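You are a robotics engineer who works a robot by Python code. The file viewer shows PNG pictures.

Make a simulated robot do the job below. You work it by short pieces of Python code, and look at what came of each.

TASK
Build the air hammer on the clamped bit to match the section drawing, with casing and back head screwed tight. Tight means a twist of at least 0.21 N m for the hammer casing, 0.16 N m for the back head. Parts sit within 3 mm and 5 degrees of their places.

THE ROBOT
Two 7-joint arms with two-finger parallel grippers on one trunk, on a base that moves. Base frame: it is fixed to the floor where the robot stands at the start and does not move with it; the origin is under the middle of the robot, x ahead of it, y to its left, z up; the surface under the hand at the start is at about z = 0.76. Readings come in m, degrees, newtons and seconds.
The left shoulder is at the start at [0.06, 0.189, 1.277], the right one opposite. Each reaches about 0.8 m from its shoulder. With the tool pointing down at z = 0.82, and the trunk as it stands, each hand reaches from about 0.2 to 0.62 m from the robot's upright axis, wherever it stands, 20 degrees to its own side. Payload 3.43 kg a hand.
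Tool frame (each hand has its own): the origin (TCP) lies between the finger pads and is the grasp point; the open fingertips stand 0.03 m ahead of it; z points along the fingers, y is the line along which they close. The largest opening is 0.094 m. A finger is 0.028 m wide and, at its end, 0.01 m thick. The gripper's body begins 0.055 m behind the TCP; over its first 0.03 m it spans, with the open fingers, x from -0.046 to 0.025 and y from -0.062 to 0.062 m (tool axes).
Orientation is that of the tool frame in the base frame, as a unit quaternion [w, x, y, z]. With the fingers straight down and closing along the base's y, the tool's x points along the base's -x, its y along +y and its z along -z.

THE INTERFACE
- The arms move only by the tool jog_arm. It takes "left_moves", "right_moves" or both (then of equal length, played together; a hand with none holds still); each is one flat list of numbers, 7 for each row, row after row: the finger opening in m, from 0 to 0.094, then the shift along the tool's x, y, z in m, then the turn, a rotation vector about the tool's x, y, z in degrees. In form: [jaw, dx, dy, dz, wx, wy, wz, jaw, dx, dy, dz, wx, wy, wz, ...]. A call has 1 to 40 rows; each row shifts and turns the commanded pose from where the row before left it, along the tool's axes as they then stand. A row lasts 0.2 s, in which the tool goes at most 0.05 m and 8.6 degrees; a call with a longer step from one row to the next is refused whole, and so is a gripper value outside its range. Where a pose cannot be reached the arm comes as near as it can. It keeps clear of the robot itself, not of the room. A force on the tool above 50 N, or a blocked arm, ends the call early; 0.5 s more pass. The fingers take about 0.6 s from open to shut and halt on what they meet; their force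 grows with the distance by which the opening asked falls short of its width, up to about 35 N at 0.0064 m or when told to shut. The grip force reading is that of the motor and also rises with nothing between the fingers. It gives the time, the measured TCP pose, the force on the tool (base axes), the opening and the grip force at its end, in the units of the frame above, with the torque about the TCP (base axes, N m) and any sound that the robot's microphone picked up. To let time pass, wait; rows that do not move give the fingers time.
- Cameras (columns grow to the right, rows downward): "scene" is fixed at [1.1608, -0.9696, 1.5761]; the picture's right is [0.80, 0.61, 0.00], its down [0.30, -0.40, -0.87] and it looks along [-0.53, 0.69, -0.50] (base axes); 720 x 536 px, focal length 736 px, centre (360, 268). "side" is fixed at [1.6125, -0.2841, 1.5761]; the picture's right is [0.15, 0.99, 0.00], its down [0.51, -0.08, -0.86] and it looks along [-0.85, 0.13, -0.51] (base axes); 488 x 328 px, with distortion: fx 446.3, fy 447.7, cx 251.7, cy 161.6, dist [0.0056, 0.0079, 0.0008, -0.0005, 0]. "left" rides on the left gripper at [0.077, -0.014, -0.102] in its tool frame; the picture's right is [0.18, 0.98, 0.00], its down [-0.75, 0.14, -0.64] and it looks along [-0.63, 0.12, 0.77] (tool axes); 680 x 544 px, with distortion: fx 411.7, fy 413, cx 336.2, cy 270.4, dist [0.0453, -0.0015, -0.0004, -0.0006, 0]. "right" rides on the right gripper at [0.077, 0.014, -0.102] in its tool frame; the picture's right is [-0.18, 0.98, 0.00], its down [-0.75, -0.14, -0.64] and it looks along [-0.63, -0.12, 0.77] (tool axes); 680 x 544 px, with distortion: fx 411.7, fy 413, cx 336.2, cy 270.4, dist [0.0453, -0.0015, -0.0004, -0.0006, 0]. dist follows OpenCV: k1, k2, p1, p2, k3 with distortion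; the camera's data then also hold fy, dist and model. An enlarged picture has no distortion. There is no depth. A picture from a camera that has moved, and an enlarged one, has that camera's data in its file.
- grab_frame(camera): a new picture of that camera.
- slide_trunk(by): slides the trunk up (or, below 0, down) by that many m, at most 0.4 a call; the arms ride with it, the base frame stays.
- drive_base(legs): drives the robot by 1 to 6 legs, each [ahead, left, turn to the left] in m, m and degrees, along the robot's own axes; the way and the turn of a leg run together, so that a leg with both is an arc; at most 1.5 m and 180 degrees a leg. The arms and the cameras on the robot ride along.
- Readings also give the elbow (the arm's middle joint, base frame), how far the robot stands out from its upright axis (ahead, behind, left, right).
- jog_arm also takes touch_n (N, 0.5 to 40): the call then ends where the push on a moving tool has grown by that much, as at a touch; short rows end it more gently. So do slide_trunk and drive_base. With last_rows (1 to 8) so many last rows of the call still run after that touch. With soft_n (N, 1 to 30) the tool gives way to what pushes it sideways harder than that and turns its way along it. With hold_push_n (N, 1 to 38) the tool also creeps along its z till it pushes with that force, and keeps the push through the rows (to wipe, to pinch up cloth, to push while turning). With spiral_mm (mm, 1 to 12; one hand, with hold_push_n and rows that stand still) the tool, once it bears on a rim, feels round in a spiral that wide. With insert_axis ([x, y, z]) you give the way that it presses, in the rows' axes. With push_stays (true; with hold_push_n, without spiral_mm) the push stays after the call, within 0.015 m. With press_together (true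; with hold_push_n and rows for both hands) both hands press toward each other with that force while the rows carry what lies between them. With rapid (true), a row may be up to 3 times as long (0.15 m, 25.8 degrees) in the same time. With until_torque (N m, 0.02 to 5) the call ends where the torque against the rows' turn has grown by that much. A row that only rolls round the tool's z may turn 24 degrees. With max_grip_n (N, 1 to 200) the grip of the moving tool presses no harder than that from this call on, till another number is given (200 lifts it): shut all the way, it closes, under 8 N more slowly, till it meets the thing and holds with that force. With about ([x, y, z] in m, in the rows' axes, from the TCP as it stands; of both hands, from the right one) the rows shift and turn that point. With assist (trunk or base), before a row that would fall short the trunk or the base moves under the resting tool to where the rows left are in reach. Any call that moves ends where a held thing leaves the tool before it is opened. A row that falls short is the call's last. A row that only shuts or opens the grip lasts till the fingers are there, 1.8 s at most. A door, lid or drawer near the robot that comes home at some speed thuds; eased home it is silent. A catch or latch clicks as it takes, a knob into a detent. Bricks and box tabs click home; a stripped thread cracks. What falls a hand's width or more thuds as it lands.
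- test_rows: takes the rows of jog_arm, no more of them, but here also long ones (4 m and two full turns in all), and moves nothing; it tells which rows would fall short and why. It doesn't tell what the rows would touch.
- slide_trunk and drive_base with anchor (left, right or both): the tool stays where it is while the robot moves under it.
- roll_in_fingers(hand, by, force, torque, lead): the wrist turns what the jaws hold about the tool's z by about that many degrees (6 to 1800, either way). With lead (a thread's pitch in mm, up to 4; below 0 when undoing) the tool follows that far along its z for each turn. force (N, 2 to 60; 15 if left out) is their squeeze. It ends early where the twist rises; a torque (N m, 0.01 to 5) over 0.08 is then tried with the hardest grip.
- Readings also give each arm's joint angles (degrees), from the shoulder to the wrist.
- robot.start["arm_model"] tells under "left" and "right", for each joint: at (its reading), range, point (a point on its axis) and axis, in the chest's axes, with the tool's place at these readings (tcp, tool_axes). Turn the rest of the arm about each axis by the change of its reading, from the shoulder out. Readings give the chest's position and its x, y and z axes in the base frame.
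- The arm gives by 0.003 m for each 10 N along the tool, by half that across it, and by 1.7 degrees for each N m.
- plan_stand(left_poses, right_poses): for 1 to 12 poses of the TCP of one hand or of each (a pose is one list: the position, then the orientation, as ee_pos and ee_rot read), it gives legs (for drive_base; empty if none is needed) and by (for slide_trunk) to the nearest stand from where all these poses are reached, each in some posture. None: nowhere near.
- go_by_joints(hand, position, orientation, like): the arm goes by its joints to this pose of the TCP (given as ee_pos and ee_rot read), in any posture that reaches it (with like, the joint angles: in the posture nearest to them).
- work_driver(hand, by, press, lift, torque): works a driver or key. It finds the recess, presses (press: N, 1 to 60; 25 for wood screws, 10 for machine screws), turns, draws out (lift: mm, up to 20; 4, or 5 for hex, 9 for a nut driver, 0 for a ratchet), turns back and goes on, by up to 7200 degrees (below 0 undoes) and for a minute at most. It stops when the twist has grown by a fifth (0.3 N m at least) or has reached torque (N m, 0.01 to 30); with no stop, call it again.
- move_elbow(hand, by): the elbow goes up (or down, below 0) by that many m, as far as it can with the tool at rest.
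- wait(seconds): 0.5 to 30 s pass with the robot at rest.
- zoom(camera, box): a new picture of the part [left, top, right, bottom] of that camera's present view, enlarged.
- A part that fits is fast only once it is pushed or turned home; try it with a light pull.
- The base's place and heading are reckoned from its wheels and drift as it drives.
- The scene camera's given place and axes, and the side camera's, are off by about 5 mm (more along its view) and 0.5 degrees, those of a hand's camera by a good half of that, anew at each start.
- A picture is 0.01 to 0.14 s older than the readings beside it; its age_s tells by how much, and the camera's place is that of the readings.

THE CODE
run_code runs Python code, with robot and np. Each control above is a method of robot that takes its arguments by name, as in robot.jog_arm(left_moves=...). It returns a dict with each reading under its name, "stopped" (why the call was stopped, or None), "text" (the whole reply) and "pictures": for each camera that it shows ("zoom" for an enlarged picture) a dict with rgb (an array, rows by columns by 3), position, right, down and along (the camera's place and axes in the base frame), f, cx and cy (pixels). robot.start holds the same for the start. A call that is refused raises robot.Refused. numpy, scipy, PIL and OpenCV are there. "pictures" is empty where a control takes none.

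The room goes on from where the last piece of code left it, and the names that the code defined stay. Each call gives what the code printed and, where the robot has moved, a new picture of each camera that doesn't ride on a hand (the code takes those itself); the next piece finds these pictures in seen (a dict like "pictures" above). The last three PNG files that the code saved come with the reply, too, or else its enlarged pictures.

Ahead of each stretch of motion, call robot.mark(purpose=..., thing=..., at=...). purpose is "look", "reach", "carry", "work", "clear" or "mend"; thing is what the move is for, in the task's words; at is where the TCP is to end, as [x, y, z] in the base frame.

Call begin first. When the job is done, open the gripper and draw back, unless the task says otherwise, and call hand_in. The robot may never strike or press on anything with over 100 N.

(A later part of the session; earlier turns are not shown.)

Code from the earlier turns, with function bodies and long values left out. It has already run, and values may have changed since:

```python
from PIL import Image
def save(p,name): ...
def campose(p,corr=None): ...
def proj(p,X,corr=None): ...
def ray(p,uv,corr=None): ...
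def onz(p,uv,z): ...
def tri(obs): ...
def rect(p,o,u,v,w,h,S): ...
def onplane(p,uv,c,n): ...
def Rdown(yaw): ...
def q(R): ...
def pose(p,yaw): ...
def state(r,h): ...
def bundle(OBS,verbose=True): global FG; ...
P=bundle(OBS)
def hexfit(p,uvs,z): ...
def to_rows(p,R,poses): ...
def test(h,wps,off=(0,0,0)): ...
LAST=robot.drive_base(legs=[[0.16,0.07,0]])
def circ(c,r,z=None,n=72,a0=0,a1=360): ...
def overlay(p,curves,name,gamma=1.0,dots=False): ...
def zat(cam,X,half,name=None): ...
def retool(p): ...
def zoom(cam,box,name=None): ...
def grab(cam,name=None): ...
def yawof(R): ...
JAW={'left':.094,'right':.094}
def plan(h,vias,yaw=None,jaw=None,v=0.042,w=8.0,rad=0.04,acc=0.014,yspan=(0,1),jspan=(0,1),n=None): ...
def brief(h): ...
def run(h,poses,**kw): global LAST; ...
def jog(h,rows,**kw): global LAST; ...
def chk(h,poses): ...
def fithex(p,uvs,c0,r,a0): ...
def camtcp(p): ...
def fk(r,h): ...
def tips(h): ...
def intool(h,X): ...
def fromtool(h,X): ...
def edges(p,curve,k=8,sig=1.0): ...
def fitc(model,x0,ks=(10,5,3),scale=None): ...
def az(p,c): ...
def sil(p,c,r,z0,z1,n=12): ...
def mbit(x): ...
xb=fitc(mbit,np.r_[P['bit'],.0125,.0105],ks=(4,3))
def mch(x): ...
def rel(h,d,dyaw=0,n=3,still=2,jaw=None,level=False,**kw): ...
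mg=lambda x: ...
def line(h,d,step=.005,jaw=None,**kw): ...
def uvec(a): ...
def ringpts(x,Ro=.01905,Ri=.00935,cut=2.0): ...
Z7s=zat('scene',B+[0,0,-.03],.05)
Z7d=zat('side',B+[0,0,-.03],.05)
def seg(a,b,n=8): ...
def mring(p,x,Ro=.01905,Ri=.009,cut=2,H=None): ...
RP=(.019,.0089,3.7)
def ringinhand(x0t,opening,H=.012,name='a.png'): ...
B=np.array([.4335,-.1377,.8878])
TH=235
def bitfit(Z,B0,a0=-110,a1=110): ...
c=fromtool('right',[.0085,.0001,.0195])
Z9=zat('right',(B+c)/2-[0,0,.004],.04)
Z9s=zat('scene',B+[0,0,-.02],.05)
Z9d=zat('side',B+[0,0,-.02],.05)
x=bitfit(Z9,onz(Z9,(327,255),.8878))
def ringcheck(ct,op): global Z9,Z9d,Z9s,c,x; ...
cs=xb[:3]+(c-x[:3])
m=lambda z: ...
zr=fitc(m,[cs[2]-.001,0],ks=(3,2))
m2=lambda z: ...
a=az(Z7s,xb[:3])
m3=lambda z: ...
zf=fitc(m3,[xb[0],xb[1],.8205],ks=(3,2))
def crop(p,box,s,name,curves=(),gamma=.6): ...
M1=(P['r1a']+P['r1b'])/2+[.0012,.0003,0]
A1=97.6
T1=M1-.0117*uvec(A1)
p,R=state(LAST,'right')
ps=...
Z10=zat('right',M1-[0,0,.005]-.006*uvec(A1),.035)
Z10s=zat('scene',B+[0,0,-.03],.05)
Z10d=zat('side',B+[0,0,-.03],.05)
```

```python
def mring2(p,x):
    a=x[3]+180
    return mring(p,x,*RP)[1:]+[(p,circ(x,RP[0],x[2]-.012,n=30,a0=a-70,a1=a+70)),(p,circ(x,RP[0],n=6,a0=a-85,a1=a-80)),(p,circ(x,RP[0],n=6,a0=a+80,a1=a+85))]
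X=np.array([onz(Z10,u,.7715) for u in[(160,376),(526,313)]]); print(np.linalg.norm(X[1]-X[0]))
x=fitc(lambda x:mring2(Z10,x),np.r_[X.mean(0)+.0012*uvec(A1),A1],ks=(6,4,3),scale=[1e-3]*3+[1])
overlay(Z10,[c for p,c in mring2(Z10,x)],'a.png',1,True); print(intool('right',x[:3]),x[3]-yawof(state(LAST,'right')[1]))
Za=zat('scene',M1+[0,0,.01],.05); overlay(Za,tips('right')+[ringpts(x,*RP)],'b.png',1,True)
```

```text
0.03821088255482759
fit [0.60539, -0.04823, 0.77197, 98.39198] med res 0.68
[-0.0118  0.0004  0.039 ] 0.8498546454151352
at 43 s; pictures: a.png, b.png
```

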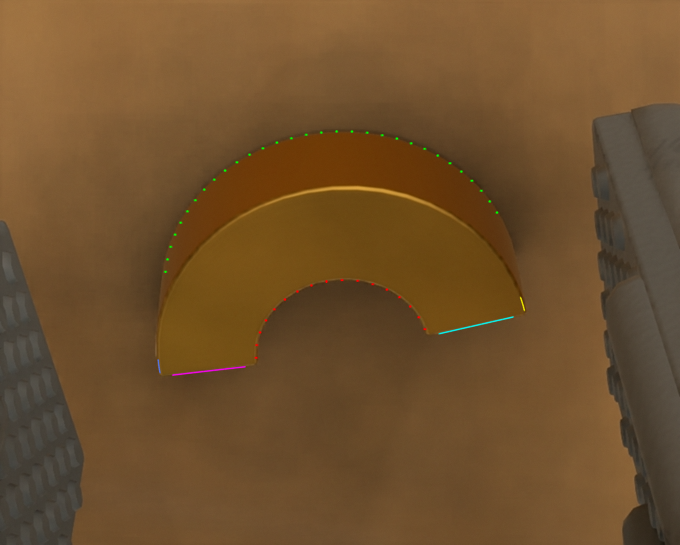

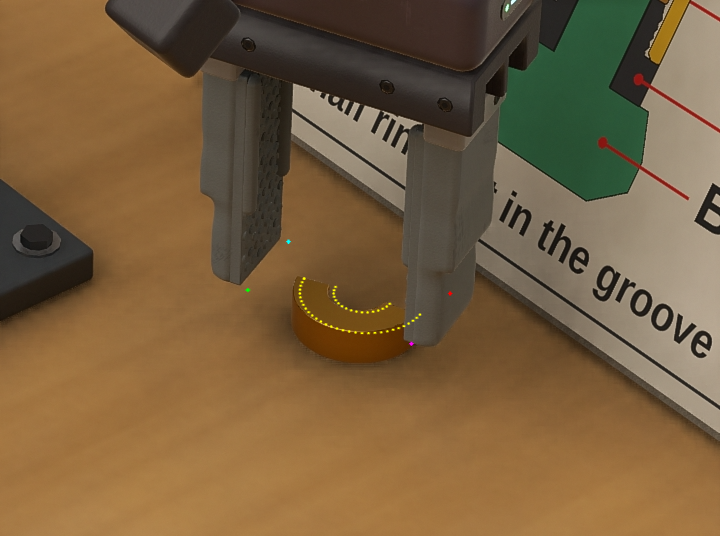

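```python
jog('right',[[.049,.0005,.0002,.0055,0,0,-.4],[.046,.0004,.0002,.0075,0,0,-.3],[.046,0,0,.0045,0,0,0],[.046,0,0,.0025,0,0,0],[0,0,0,0,0,0,0]],max_grip_n=20)
c=fromtool('right',[-.0127,0,.019]); y=yawof(state(LAST,'right')[1])
Z11=zat('right',fromtool('right',[-.005,0,.024]),.035)
x=fitc(lambda x:mring2(Z11,x),np.r_[c,y],ks=(14,8,4,3),scale=[1e-3]*3+[1])
overlay(Z11,[c for p,c in mring2(Z11,x)],'a.png',1,True); RT=intool('right',x[:3]); RA=x[3]-y; print(RT,RA)
```

```text
t 45.4 right [ 0.6069 -0.0604  0.7922] yaw 98.4 tilt [0.21 0.42] F [0.0, -0.5, 3.9] T [0.02, 0.04, 0.01] w 0.0376 gf 21.0 stopped None
   {"right joints allow a turn about the tool's z of": [260.0, -80.0]}
fit [0.6049, -0.04746, 0.77215, 97.71315] med res 0.80
[-0.013   0.0002  0.0201] -0.7227933151181816
at 45 s; pictures: scene, side, a.png
```

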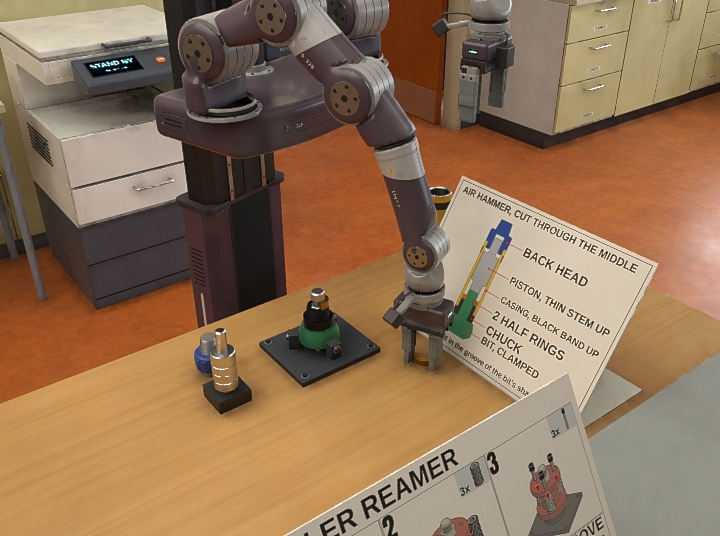

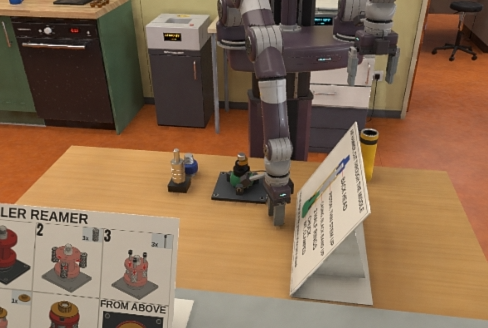

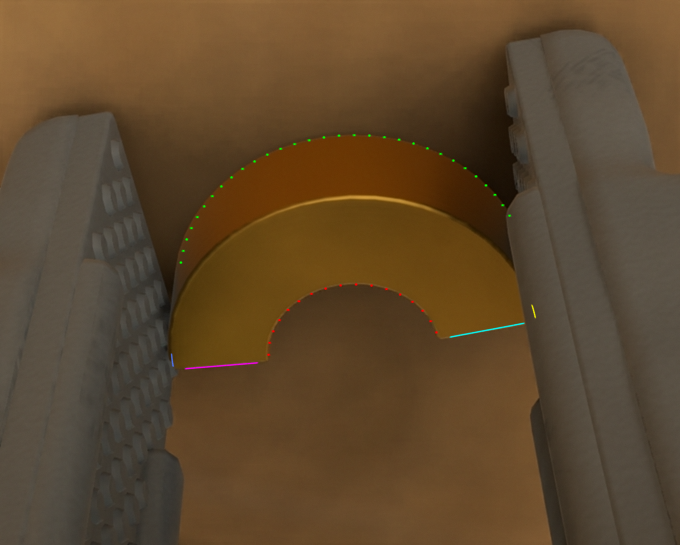

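```python
B=np.array([.4335,-.138,.887])
pre=B+(.018+.013)*uvec(TH); pre[2]=.8965
via=pre+.003*uvec(TH); via[2]=.955
ps=plan('right',[(.604,-.063,.85),via,pre],yaw=56.2,rad=.035,v=.026,acc=.006,yspan=(.1,.8))
if chk('right',ps):
    robot.mark(purpose='carry',thing='second half ring',at=[float(a) for a in (B+.013*uvec(TH))[:2]]+[.893]); run('right',ps+[ps[-1]])
def ringcheck2():
    global Z9,Z9s,Z9d,c,x,xr
    c=fromtool('right',RT); y=yawof(state(LAST,'right')[1])
    Z9=zat('right',(B+c)/2-[0,0,.004],.04)
    best=None
    for dx in np.arange(-.003,.0031,.001):
        for dy in np.arange(-.003,.0031,.001):
            b=B+[dx,dy,0]; s=np.median(edges(Z9,circ(b,.0105,n=24),5)[2])+np.median(edges(Z9,circ(b,.0125,b[2]-.002,n=24),5)[2])
            if best is None or s>best[0]: best=(s,b)
    x=bitfit(Z9,best[1]); print('bit top in tool',intool('right',x[:3]))
    overlay(Z9,[ringpts(np.r_[c,y+RA],*RP),circ(x,.0105),circ(x,.0125,x[2]-.002),ringpts([x[0],x[1],x[2]-.016,235.5],*RP)],'a.png',.7,True)
    cs=xb[:3]+(c-x[:3])
    Z9s=zat('scene',B+[0,0,-.02],.05); crop(Z9s,(190,160,450,370),3,'b.png',[ringpts(np.r_[cs,y+RA],*RP),ringpts(np.r_[cs-[0,0,.012],y+RA],*RP)],.7)
    Z9d=zat('side',B+[0,0,-.02],.05); crop(Z9d,(150,110,300,220),5,'c.png',[ringpts(np.r_[cs,y+RA],*RP),ringpts(np.r_[cs-[0,0,.012],y+RA],*RP)],.7)
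ringcheck2()
```

```text
17 every row is in reach
t 49.1 right [ 0.4157 -0.1636  0.8962] yaw 56.1 tilt [-0.05 -0.16] F [0.0, 0.4, -0.7] T [0.0, 0.03, 0.0] w 0.0376 gf 20.7 stopped None
   {"right joints allow a turn about the tool's z of": [360.0, -110.0]}
fit [0.43411, -0.1383, 0.88697, 0.00202] med res 0.21
bit top in tool [-0.0313 -0.0012  0.0091]
at 49 s; pictures: scene, side, a.png, b.png, c.png
```

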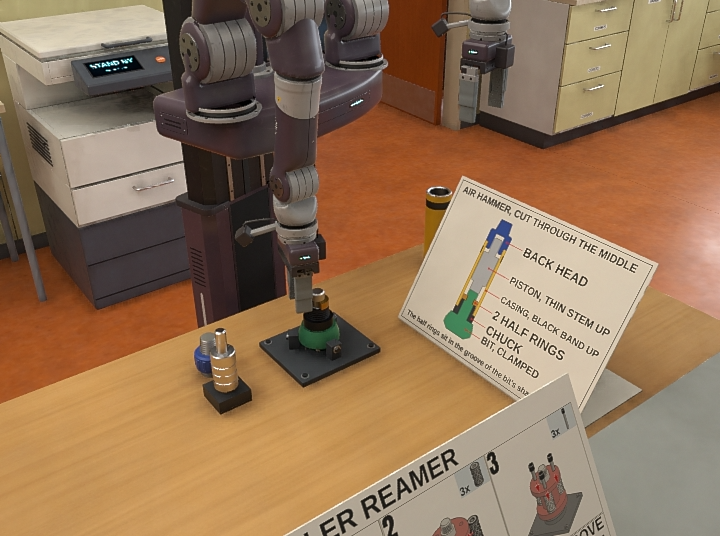

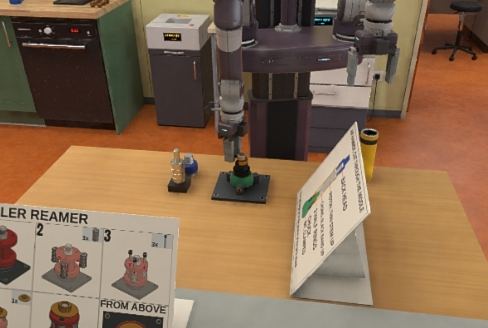

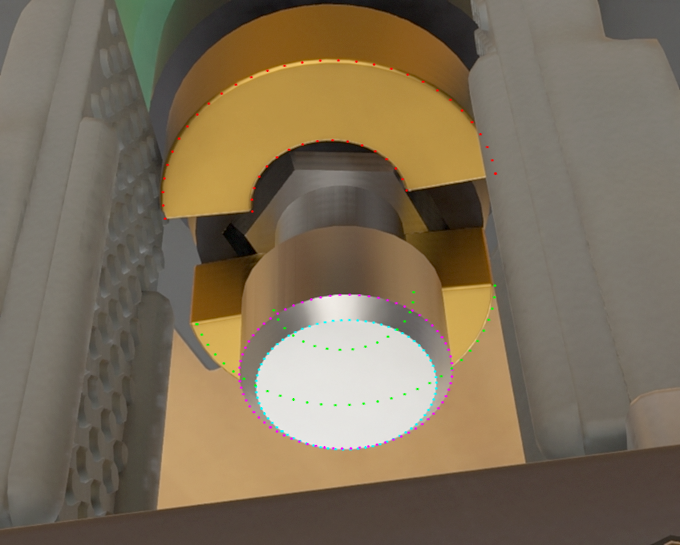

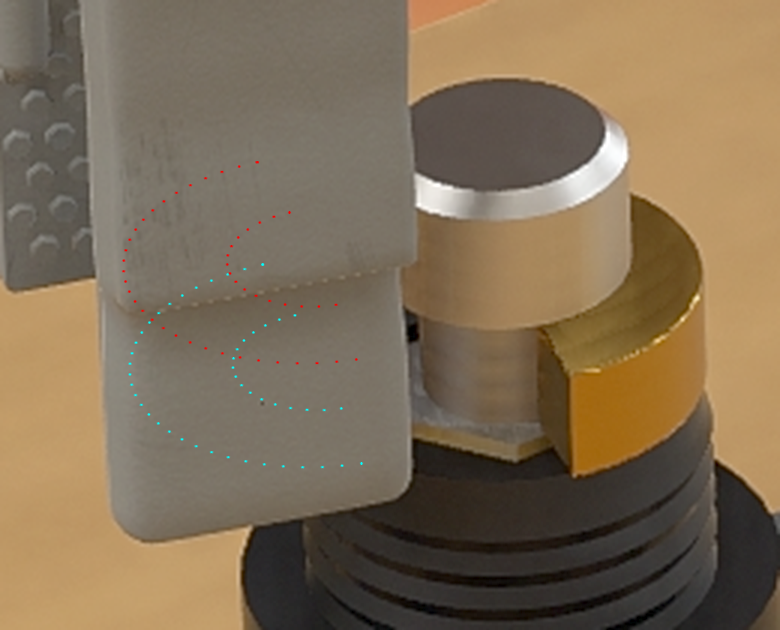

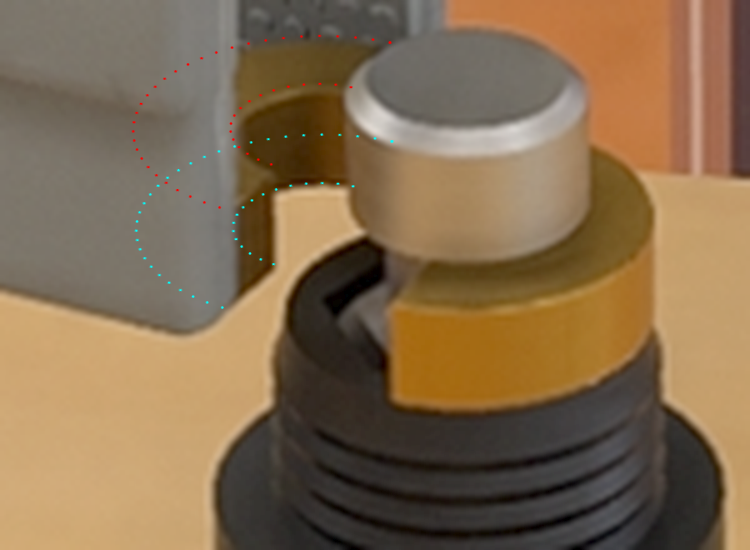

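```python
jog('right',[[0,-.0015,-.0007,.0022,0,0,0],[0,-.002,-.0005,.0016,0,0,0],[0,-.0025,-.0001,0,0,0,0],[0,-.0025,0,0,0,0,0],[0,-.0025,0,0,0,0,0],[0,-.0025,0,0,0,0,0],[0,-.002,0,0,0,0,0],[0,-.0015,0,0,0,0,0],[0,-.001,0,0,0,0,0],[0]*7],touch_n=6)
ringcheck2()
```

```text
t 51.6 right [ 0.4242 -0.1513  0.893 ] yaw 56.1 tilt [-0.05 -0.16] F [0.5, -0.6, -0.7] T [0.03, 0.04, -0.03] w 0.0376 gf 20.7 stopped stopped in row 10 (right hand): the force on the tool changed by as much as was asked; the commanded pose now lies on the row's line, as far along as the tool got
   {"right joints allow a turn about the tool's z of": [360.0, -270.0], 'stopped in row 10 (right hand)': "the force on the tool changed by as much as was asked; the commanded pose now lies on the row's line, as far along as the tool got"}
fit [0.43253, -0.13853, 0.88795, 0.00208] med res 0.22
bit top in tool [-0.0153  0.0002  0.005 ]
at 52 s; pictures: scene, side, a.png, b.png, c.png
```

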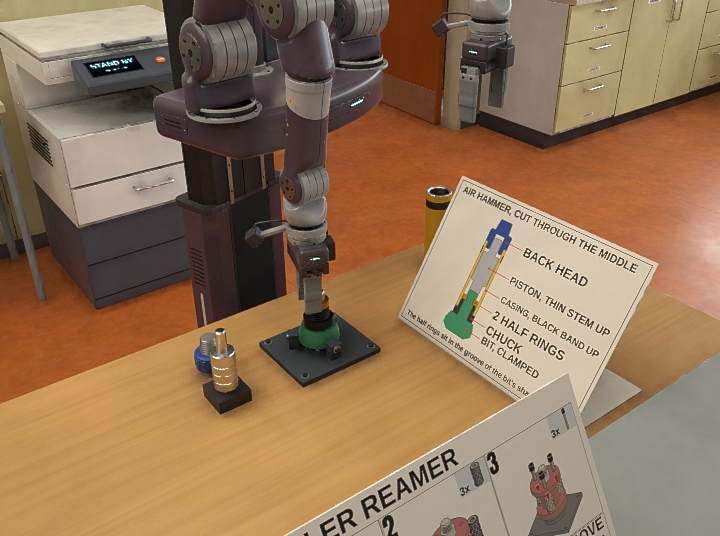

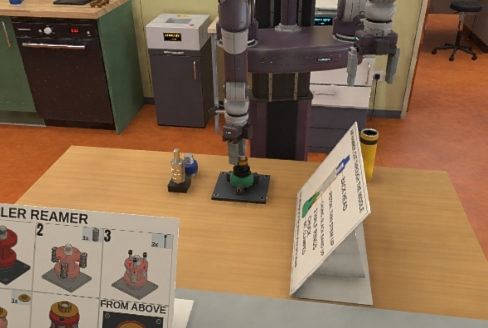

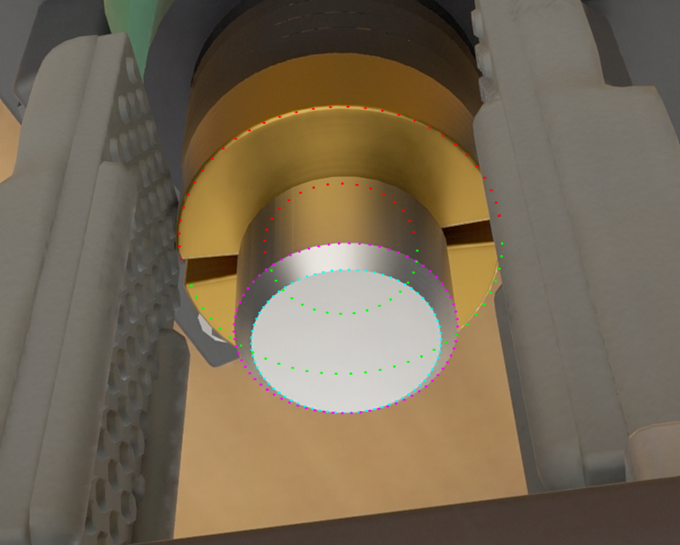

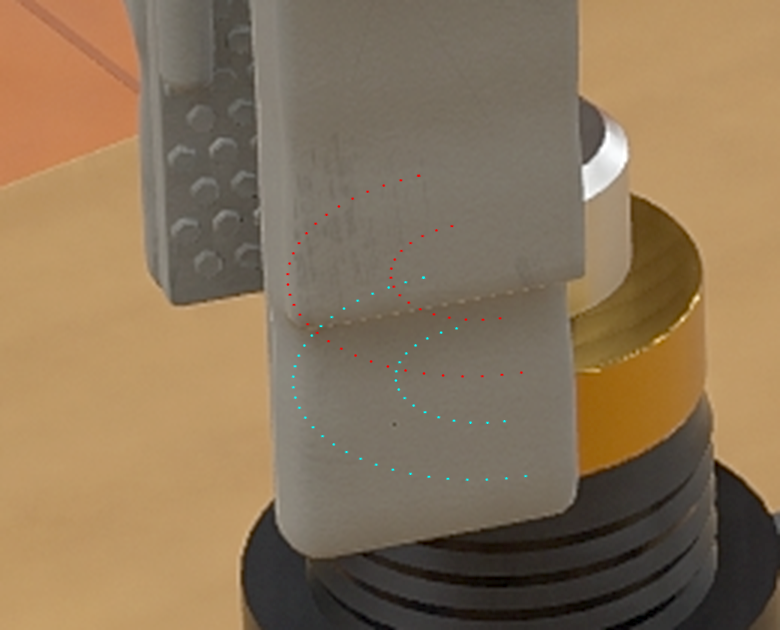

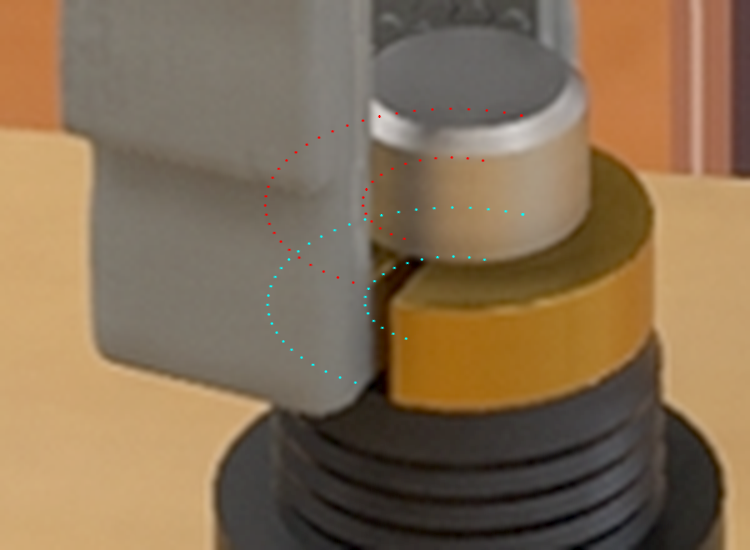

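```python
jog('right',[[0,-.0007,0,0,0,0,0],[0,-.0006,0,0,0,0,0],[0,-.0005,0,0,0,0,0],[0]*7,[0]*7])
ringcheck2()
```

```text
t 52.7 right [ 0.4251 -0.149   0.8918] yaw 56.1 tilt [-0.05 -0.16] F [-0.4, 0.0, -0.6] T [-0.01, 0.01, -0.01] w 0.0376 gf 21.0 stopped None
   {'left_mean force': [0.0, 0.2, 0.13], 'right_mean force': [-0.2, -0.25, -0.2], "right joints allow a turn about the tool's z of": [360.0, -270.0]}
fit [0.43234, -0.13736, 0.88657, 0.00208] med res 0.23
bit top in tool [-0.0137  0.0005  0.0052]
at 53 s; pictures: scene, side, a.png, b.png, c.png
```

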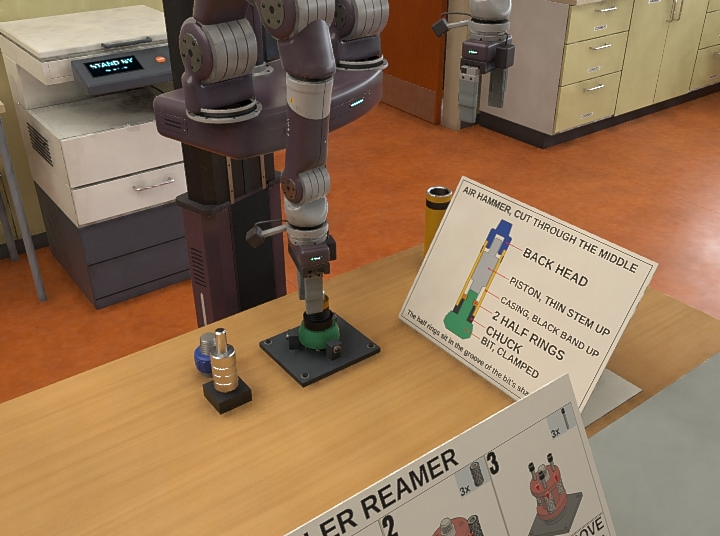

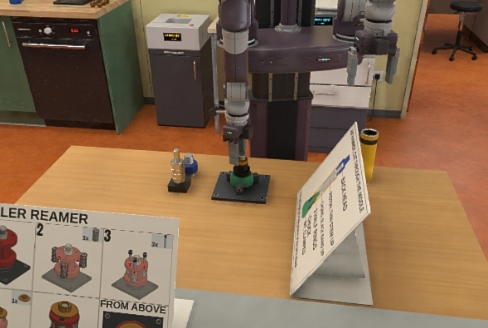

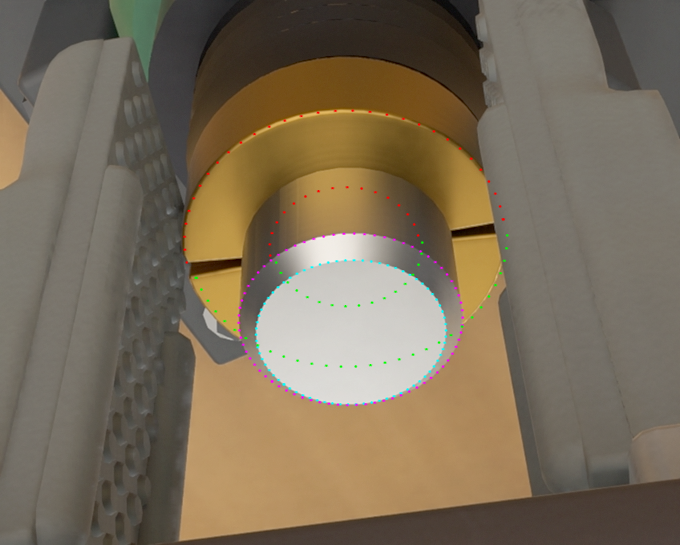

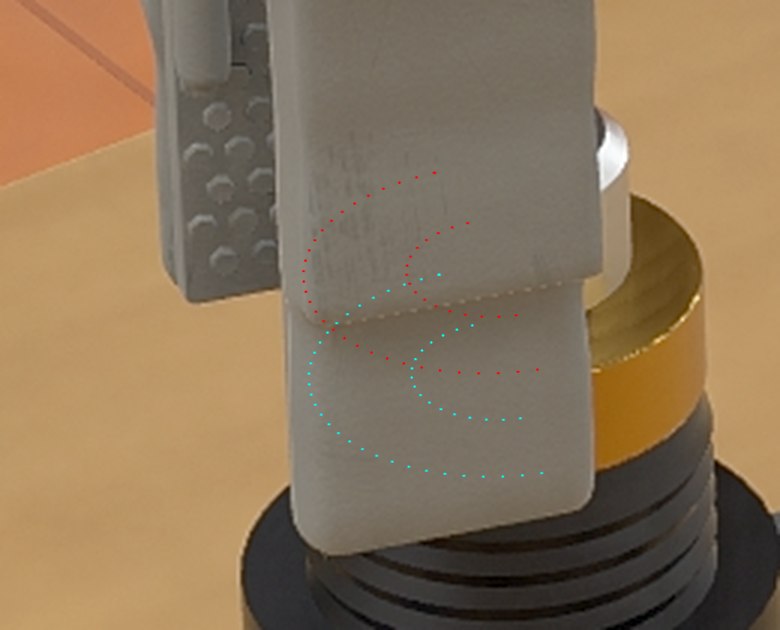

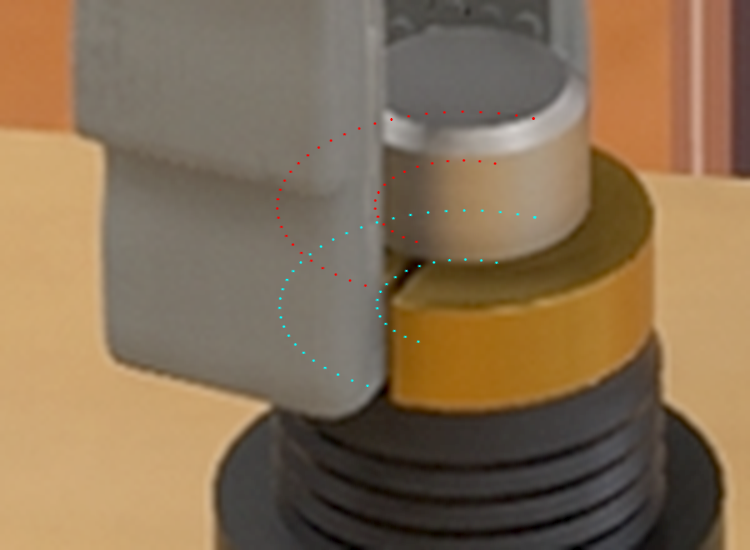

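```python
def rows2(pl,pr):
    n=max(len(pl),len(pr)); pl=pl+[pl[-1]]*(n-len(pl)); pr=pr+[pr[-1]]*(n-len(pr))
    return dict(left_moves=to_rows(*state(LAST,'left'),pl),right_moves=to_rows(*state(LAST,'right'),pr))
def run2(pl,pr,**kw):
    global LAST
    LAST=robot.jog_arm(**rows2(pl,pr),**kw); JAW['left']=pl[-1][2]; JAW['right']=pr[-1][2]; brief('left'); brief('right')
PI=P['piston']+[.001,0,-.001]; CA=P['casing']+[.001,0,-.0005]
p,R=state(LAST,'right')
robot.mark(purpose='clear',thing='second half ring',at=[p[0],p[1],.94])
jog('right',[[.052,0,0,0,0,0,0]],max_grip_n=200)
pr=plan('right',[(p[0]-.002,p[1]-.003,.975),(PI[0],PI[1],.95)],yaw=60,jaw=.04,rad=.05,v=.032,acc=.009,yspan=(.3,.9),jspan=(.5,.8))
pl=plan('left',[(CA[0],CA[1],1.08),(CA[0],CA[1],.975)],yaw=-55,jaw=.076,rad=.06,v=.034,acc=.009,yspan=(0,.85),jspan=(.3,.7))
t=robot.test_rows(**rows2(pl,pr))['text']; print(len(pl),len(pr),t)
if 'every row' in t:
    robot.mark(purpose='reach',thing='casing',at=[CA[0],CA[1],.903]); run2(pl+[pl[-1]],pr)
    Z12=zat('left',CA-[0,0,.01],.05); overlay(Z12,[circ(CA,.0263),circ(CA,.0225)],'a.png',1,True)
    Z12s=zat('scene',B+[0,0,-.02],.05); crop(Z12s,(230,160,490,370),3,'b.png',[circ(xb,.019,.8722),circ(xb,.019,.8602)],.7)
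    Z12r=zat('right',PI-[0,0,.02],.04); overlay(Z12r,[circ(PI,.007),circ(PI,.009,PI[2]-.002)],'c.png',1,True)
```

```text
t 53.3 right [ 0.4268 -0.1493  0.8904] yaw 56.1 tilt [-0.05 -0.16] F [-1.0, 1.2, 1.4] T [0.0, 0.01, 0.0] w 0.0513 gf 0.0 stopped None
   {'left_mean force': [0.0, 0.16, -0.24], 'right_mean force': [0.21, -0.25, -0.58], "right joints allow a turn about the tool's z of": [360.0, -270.0]}
11 11 every row is in reach
t 56.6 left [0.4276 0.2708 0.9759] yaw -54.9 tilt [ 0.25 -0.26] F [-0.8, 0.5, 0.2] T [0.03, -0.03, 0.03] w 0.0768 gf 0.1 stopped None
   {"left joints allow a turn about the tool's z of": [270.0, -230.0], "right joints allow a turn about the tool's z of": [360.0, -220.0]}
t 56.6 right [ 0.3963 -0.3368  0.9518] yaw 59.8 tilt [-0.04 -0.16] F [-0.3, 0.5, -0.4] T [-0.03, 0.03, 0.01] w 0.0397 gf 0.1 stopped None
   {"left joints allow a turn about the tool's z of": [270.0, -230.0], "right joints allow a turn about the tool's z of": [360.0, -220.0]}
at 57 s; pictures: scene, side, a.png, b.png, c.png
```

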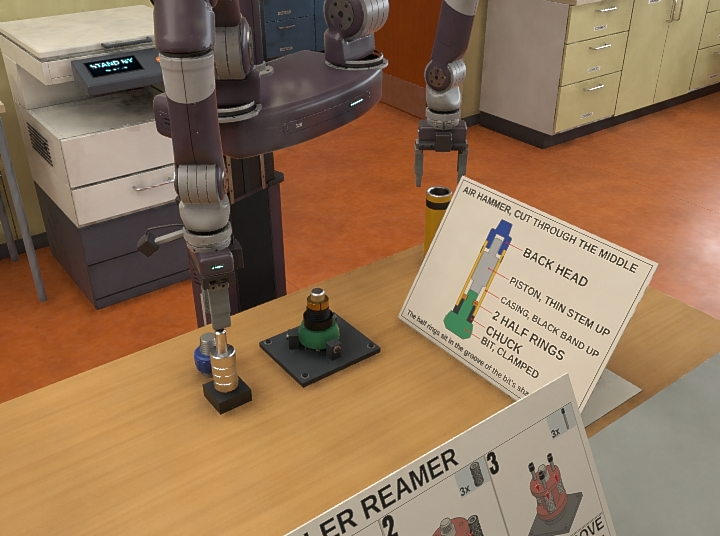

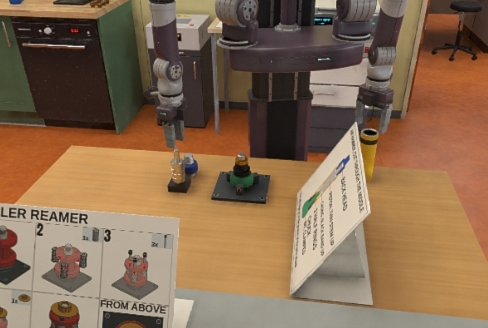

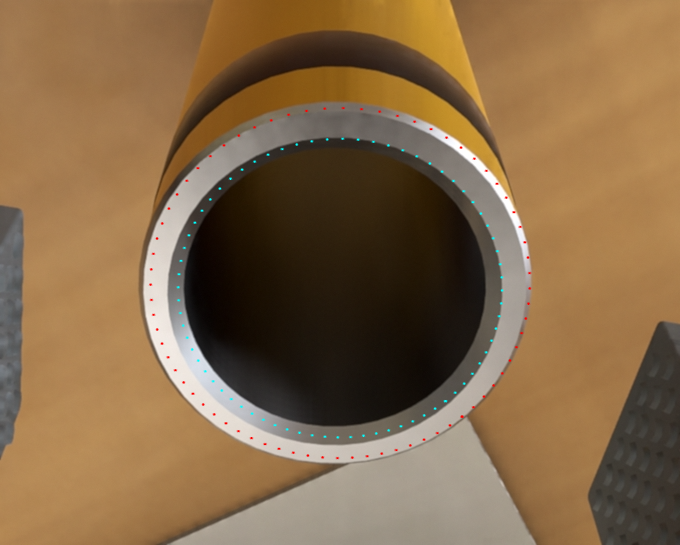

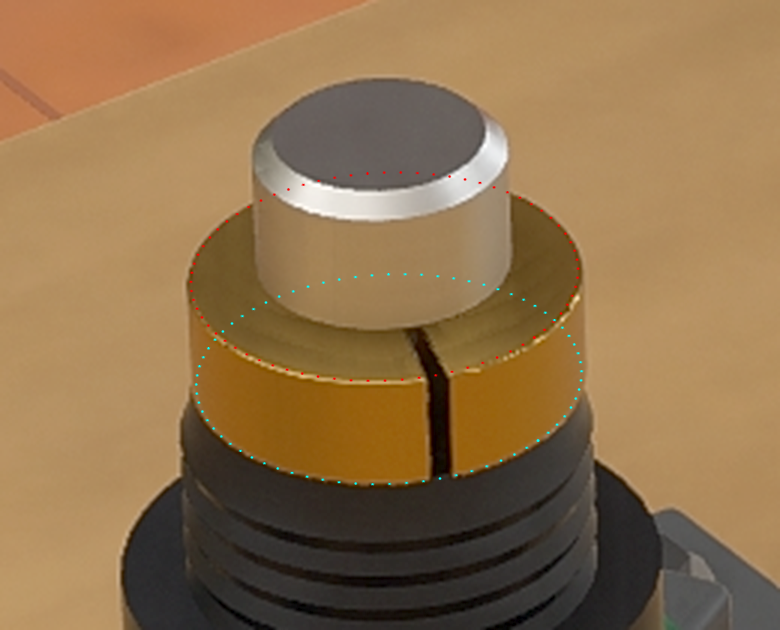

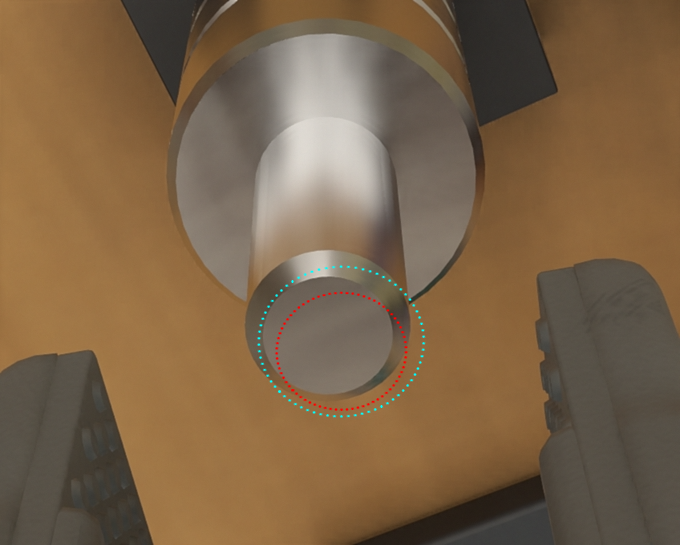

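```python
def mcas(p,x,Ro=.027,Ri=.0211,d1=.001,d2=.002):
    a=az(p,np.array(x[:3])); return [(p,circ(x,Ro,x[2]-d1,n=40,a0=a-115,a1=a+115)),(p,circ(x,Ri,x[2]-d2,n=40,a0=a+50,a1=a+310))]
x0=onz(Z12,(335,293),CA[2])
x=fitc(lambda x:mcas(Z12,x,Ri=x[3],d2=x[4]),np.r_[x0,.0211,.002],ks=(6,3,2)); overlay(Z12,[c for p,c in mcas(Z12,x,Ri=x[3],d2=x[4])],'a.png',1,True)
print(intool('left',x[:3])); CP=dict(Ri=x[3],d2=x[4])
assert np.linalg.norm(x[:3]-CA)<.005
CA=x[:3]
ps=plan('left',[(CA[0],CA[1],.955),(CA[0],CA[1],CA[2]-.025)],yaw=-55,v=.02,acc=.007)
run('left',ps+[(ps[-1][0],ps[-1][1],0.0)])
Z13=zat('left',CA,.045)
x=fitc(lambda x:mcas(Z13,x,**CP),fromtool('left',[0,0,-.025]),ks=(12,6,3,2)); overlay(Z13,[c for p,c in mcas(Z13,x,**CP)],'b.png',1,True); CAT=intool('left',x); print(CAT)
```

```text
fit [0.42805, 0.27111, 0.92894, 0.021, 0.00144] med res 0.29
[0.0003 0.0005 0.047 ]
t 59.1 left [0.4285 0.2718 0.9042] yaw -54.9 tilt [-0.15  0.21] F [-1.3, -1.0, 2.6] T [-0.07, -0.18, 0.01] w 0.0536 gf 34.2 stopped None
   {"left joints allow a turn about the tool's z of": [110.0, -230.0]}
fit [0.42902, 0.27197, 0.92947] med res 0.67
[-0.      0.0005 -0.0253]
at 59 s; pictures: scene, side, a.png, b.png
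```

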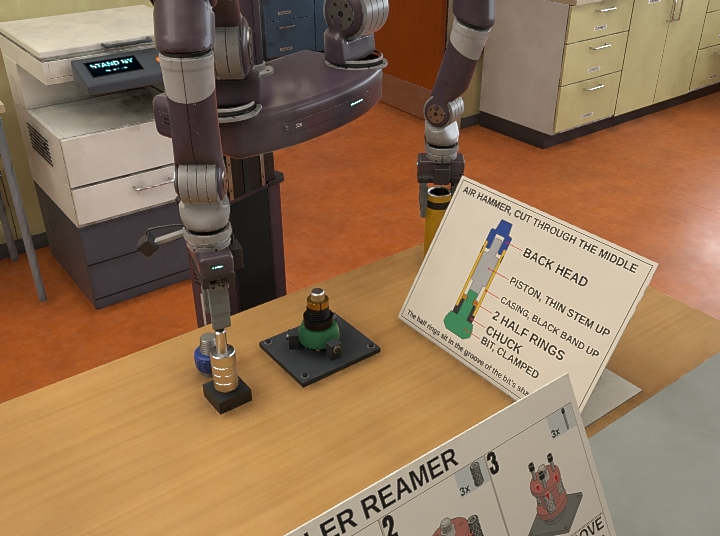

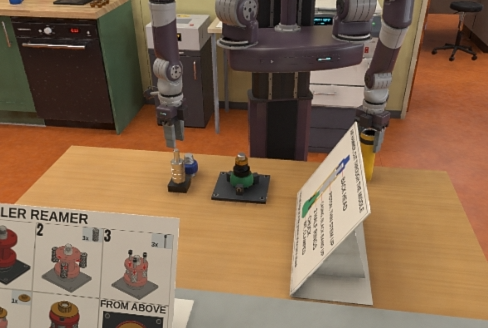

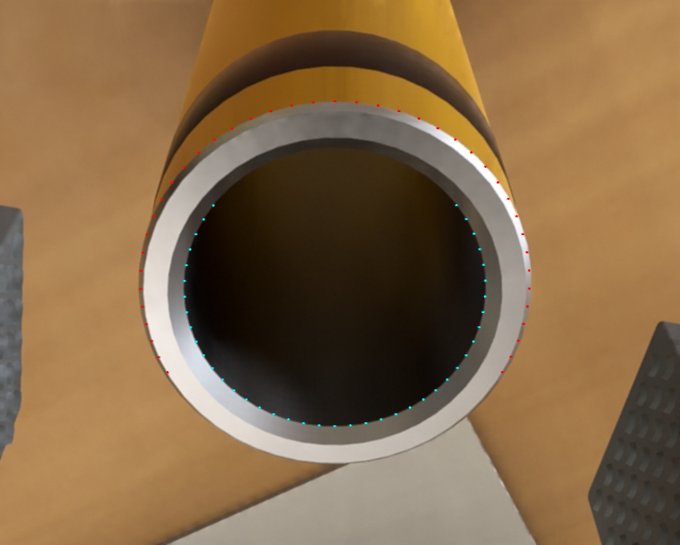

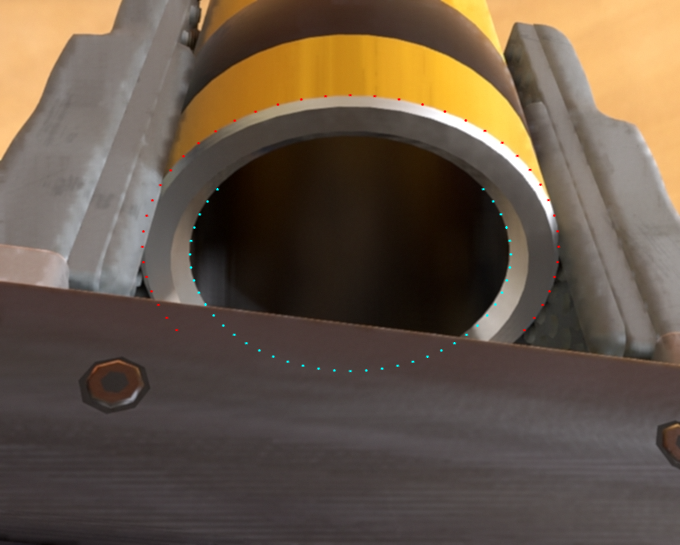

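```python
robot.mark(purpose='carry',thing='casing',at=[B[0],B[1],1.0])
jog('left',[[0,0,0,-.004,0,0,0],[0,0,0,-.008,0,0,0],[0,0,0,-.008,0,0,0],[0,0,0,-.005,0,0,0]])
Z13=zat('left',fromtool('left',CAT),.045)
x=fitc(lambda x:mcas(Z13,x,**CP),fromtool('left',CAT),ks=(12,6,3,2)); d=intool('left',x)-CAT; print(d)
assert np.linalg.norm(d)<.0007
p,R=state(LAST,'left')
ps=plan('left',[(p[0],p[1]-.01,.96),(B[0],B[1]+.07,1.062),(B[0],B[1],1.06),(B[0],B[1],1.043)],yaw=-45,rad=.04,v=.024,acc=.004)
if chk('left',ps):
    run('left',ps+[ps[-1]]*2)
    cb=fromtool('left',[0,0,.1445]); ct=fromtool('left',[0,0,-.025])
    Z14s=zat('scene',B+[0,0,.04],.11); overlay(Z14s,[circ(cb,.027)],'a.png',.8,True)
    Z14d=zat('side',B+[0,0,.04],.11); overlay(Z14d,[circ(cb,.027,n=24)],'b.png',.8,True)
    Z14=zat('left',B-[0,0,.03],.09); overlay(Z14,[circ(B,.027,.8375),circ(cb,.027),circ(B,.031,.8198)],'c.png',.8,True)
```

```text
t 60.3 left [0.4284 0.2706 0.9287] yaw -54.8 tilt [-0.41  0.21] F [0.4, 0.0, -12.3] T [0.05, 0.03, 0.01] w 0.0536 gf 34.9 stopped None
   {"left joints allow a turn about the tool's z of": [110.0, -230.0]}
fit [0.43042, 0.26934, 0.95332] med res 1.01
[-0.002   0.0003  0.0006]
Traceback (most recent call last):
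  File "code49", line 5, in <module>
    assert np.linalg.norm(d)<.0007
           ^^^^^^^^^^^^^^^^^^^^^^^
AssertionError
at 60 s; pictures: scene, side, 249_zoom.png
```

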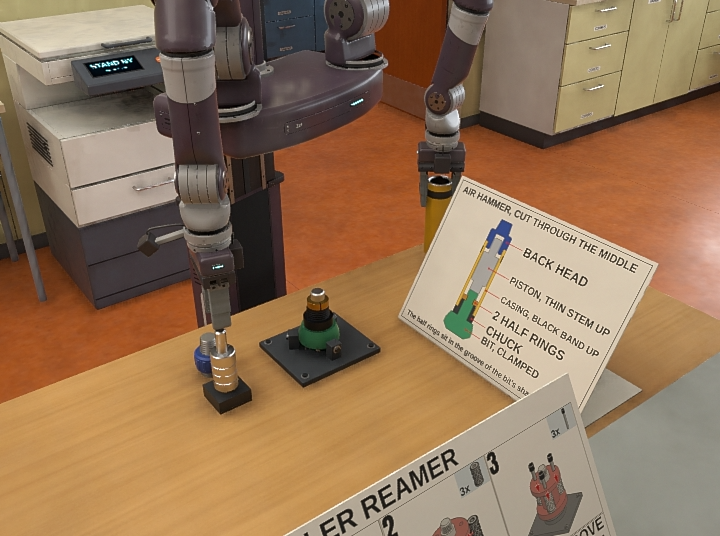

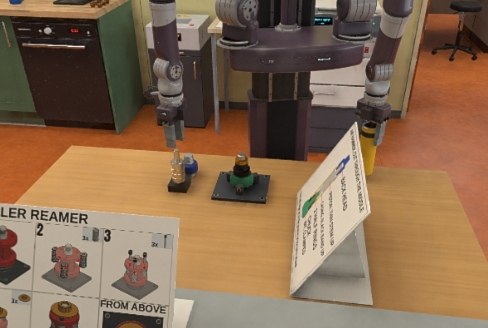

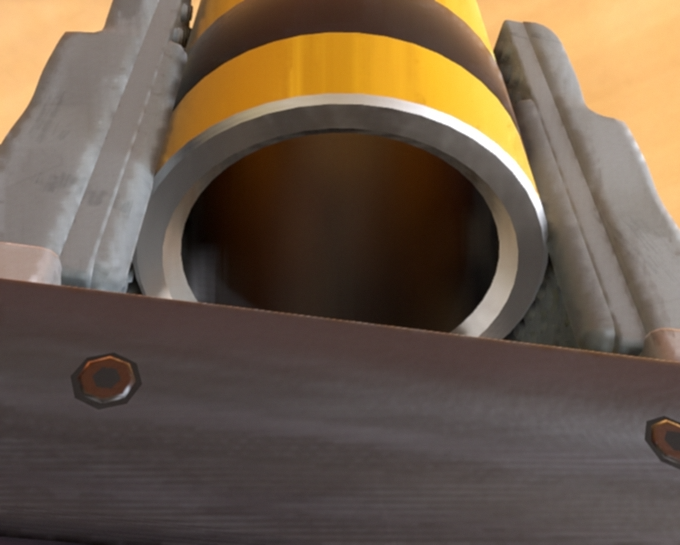

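```python
p,R=state(LAST,'left')
ps=plan('left',[(p[0],p[1]-.01,.96),(B[0],B[1]+.07,1.062),(B[0],B[1],1.06),(B[0],B[1],1.043)],yaw=-45,rad=.04,v=.024,acc=.004)
if chk('left',ps):
    run('left',ps+[ps[-1]]*2)
    cb=fromtool('left',[0,0,.1445]); ct=fromtool('left',[0,0,-.025])
    Z14s=zat('scene',B+[0,0,.04],.13); overlay(Z14s,[circ(cb,.027)],'a.png',.8,True)
    Z14d=zat('side',B+[0,0,.04],.14); overlay(Z14d,[circ(cb,.027,n=24)],'b.png',.8,True)
    Z14=zat('left',B-[0,0,.03],.09); overlay(Z14,[circ(B,.027,.8375),circ(cb,.027),circ(B,.031,.8198)],'c.png',.8,True)
```

```text
24 every row is in reach
t 66.1 left [ 0.4316 -0.1371  1.0424] yaw -45.2 tilt [0.26 0.02] F [-0.2, 0.4, -12.3] T [0.03, -0.01, -0.02] w 0.0536 gf 35.2 stopped None
   {'left_mean force': [0.66, 0.2, -11.49], 'right_mean force': [-0.4, 0.29, 0.05], "left joints allow a turn about the tool's z of": [190.0, -150.0]}
at 66 s; pictures: scene, side, a.png, b.png, c.png
```

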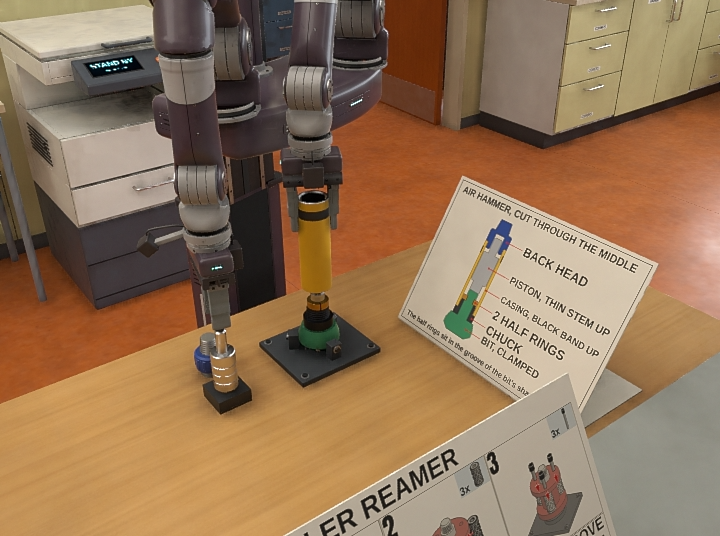

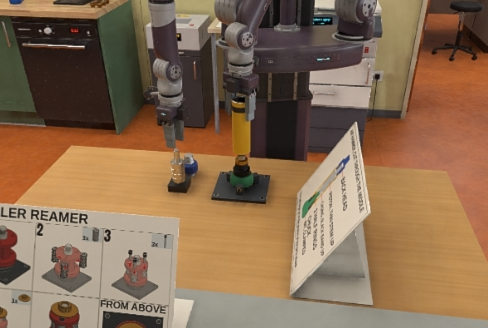

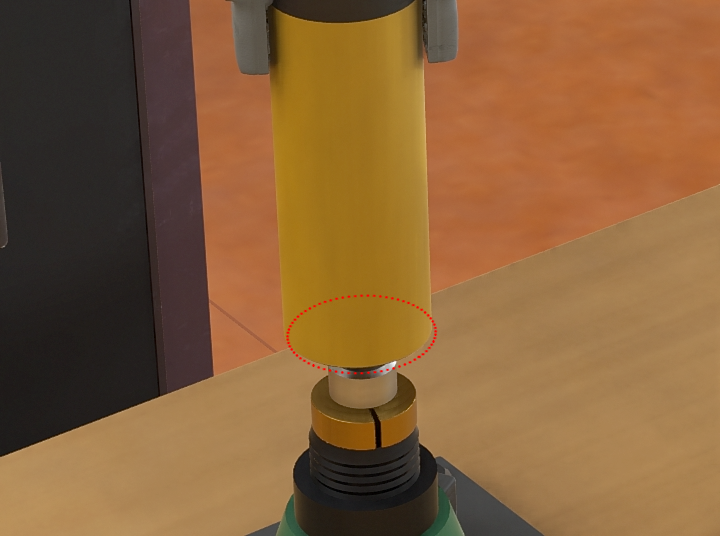

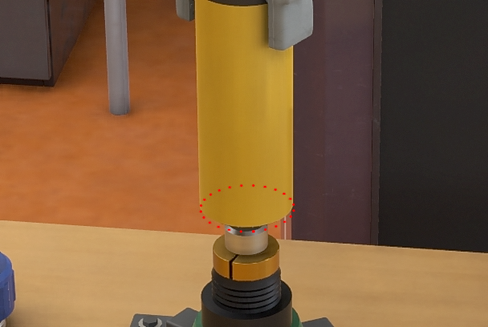

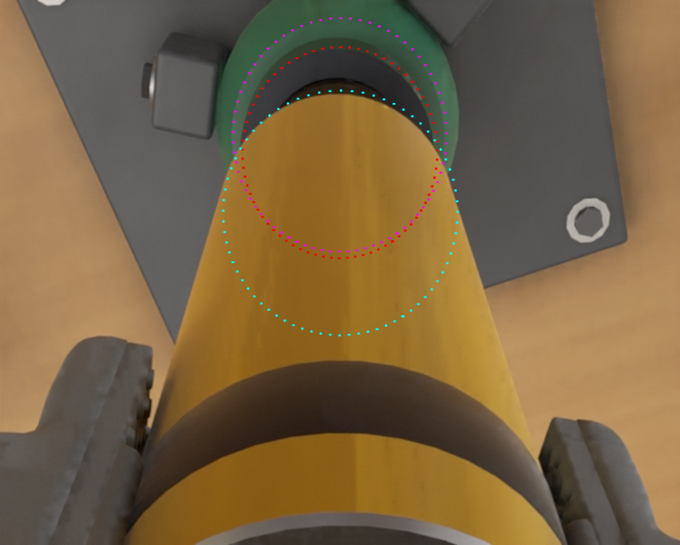

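```python
def siltilt(p,c,r,z0,z1,t,n=16):
    o=[]
    for pp,cv in sil(p,np.array(c[:3]),r,z0,z1,n):
        cv=cv.copy(); cv[:,:2]+=np.outer(cv[:,2]-c[2],t); o.append((pp,cv))
    return o
def casfit(ps_,cb,arc=True):
    def m(x):
        o=[]
        for p in ps_:
            a=az(p,x[:3]); o+=siltilt(p,x,x[5],x[2]+.004,x[2]+.10,x[3:5])
            o+=[(p,circ(x,x[5],x[2]+.001,n=20,a0=a-75,a1=a+75))]
        return o
    x=fitc(m,np.r_[cb,0,0,.027],ks=(9,4,2)); 
    for p,nm in zip(ps_,['a.png','b.png']): overlay(p,[c for q_,c in m(x) if q_ is p],nm,.8,True)
    print('lean deg (top rel. bottom)',np.degrees(x[3:5])); return x
xc=casfit([Z14s,Z14d],cb+[-.0015,0,.002])
def chuckfit(ps_):
    m=lambda x:sum([sil(p,np.r_[x[:2],.82],x[2],.824,.836) for p in ps_],[])
    return fitc(m,[xb[0],xb[1],.027],ks=(3,2))
xk=chuckfit([Z14s,Z14d]); print('chuck-casing',(xk[:2]-xc[:2])*1e3,'bit-casing',(xb[:3]-xc[:3])*1e3)
a=az(Z14,B)
g=fitc(lambda x:[(Z14,circ(x,.027,.8375,a0=a-60,a1=a+60))],B[:2],ks=(4,2))
g2=fitc(lambda x:[(Z14,circ(x,.027,.8198,a0=a-60,a1=a+60))],B[:2],ks=(4,2))
h_=fitc(lambda x:[(Z14,circ(x,.027,cb[2]+.001,a0=a-60,a1=a+60))],cb[:2],ks=(6,3,2)); print('hand cam',(g-h_)*1e3,(g2-h_)*1e3, 'casing bottom vs tool axis',(h_-cb[:2])*1e3)
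```

```text
fit [0.43117, -0.13752, 0.89904, -0.0032, 0.00403, 0.02689] med res 0.25
lean deg (top rel. bottom) [-0.1831  0.2312]
fit [0.43205, -0.13814, 0.02689] med res 0.36
chuck-casing [ 0.8758 -0.6272] bit-casing [  1.3406  -0.3238 -10.663 ]
fit [0.43335, -0.13905] med res 0.18
fit [0.4334, -0.13905] med res 0.07
fit [0.43217, -0.13795] med res 0.05
hand cam [ 1.1799 -1.0944] [ 1.2349 -1.0947] casing bottom vs tool axis [-0.0771 -0.8964]
at 66 s; pictures: a.png, b.png
```

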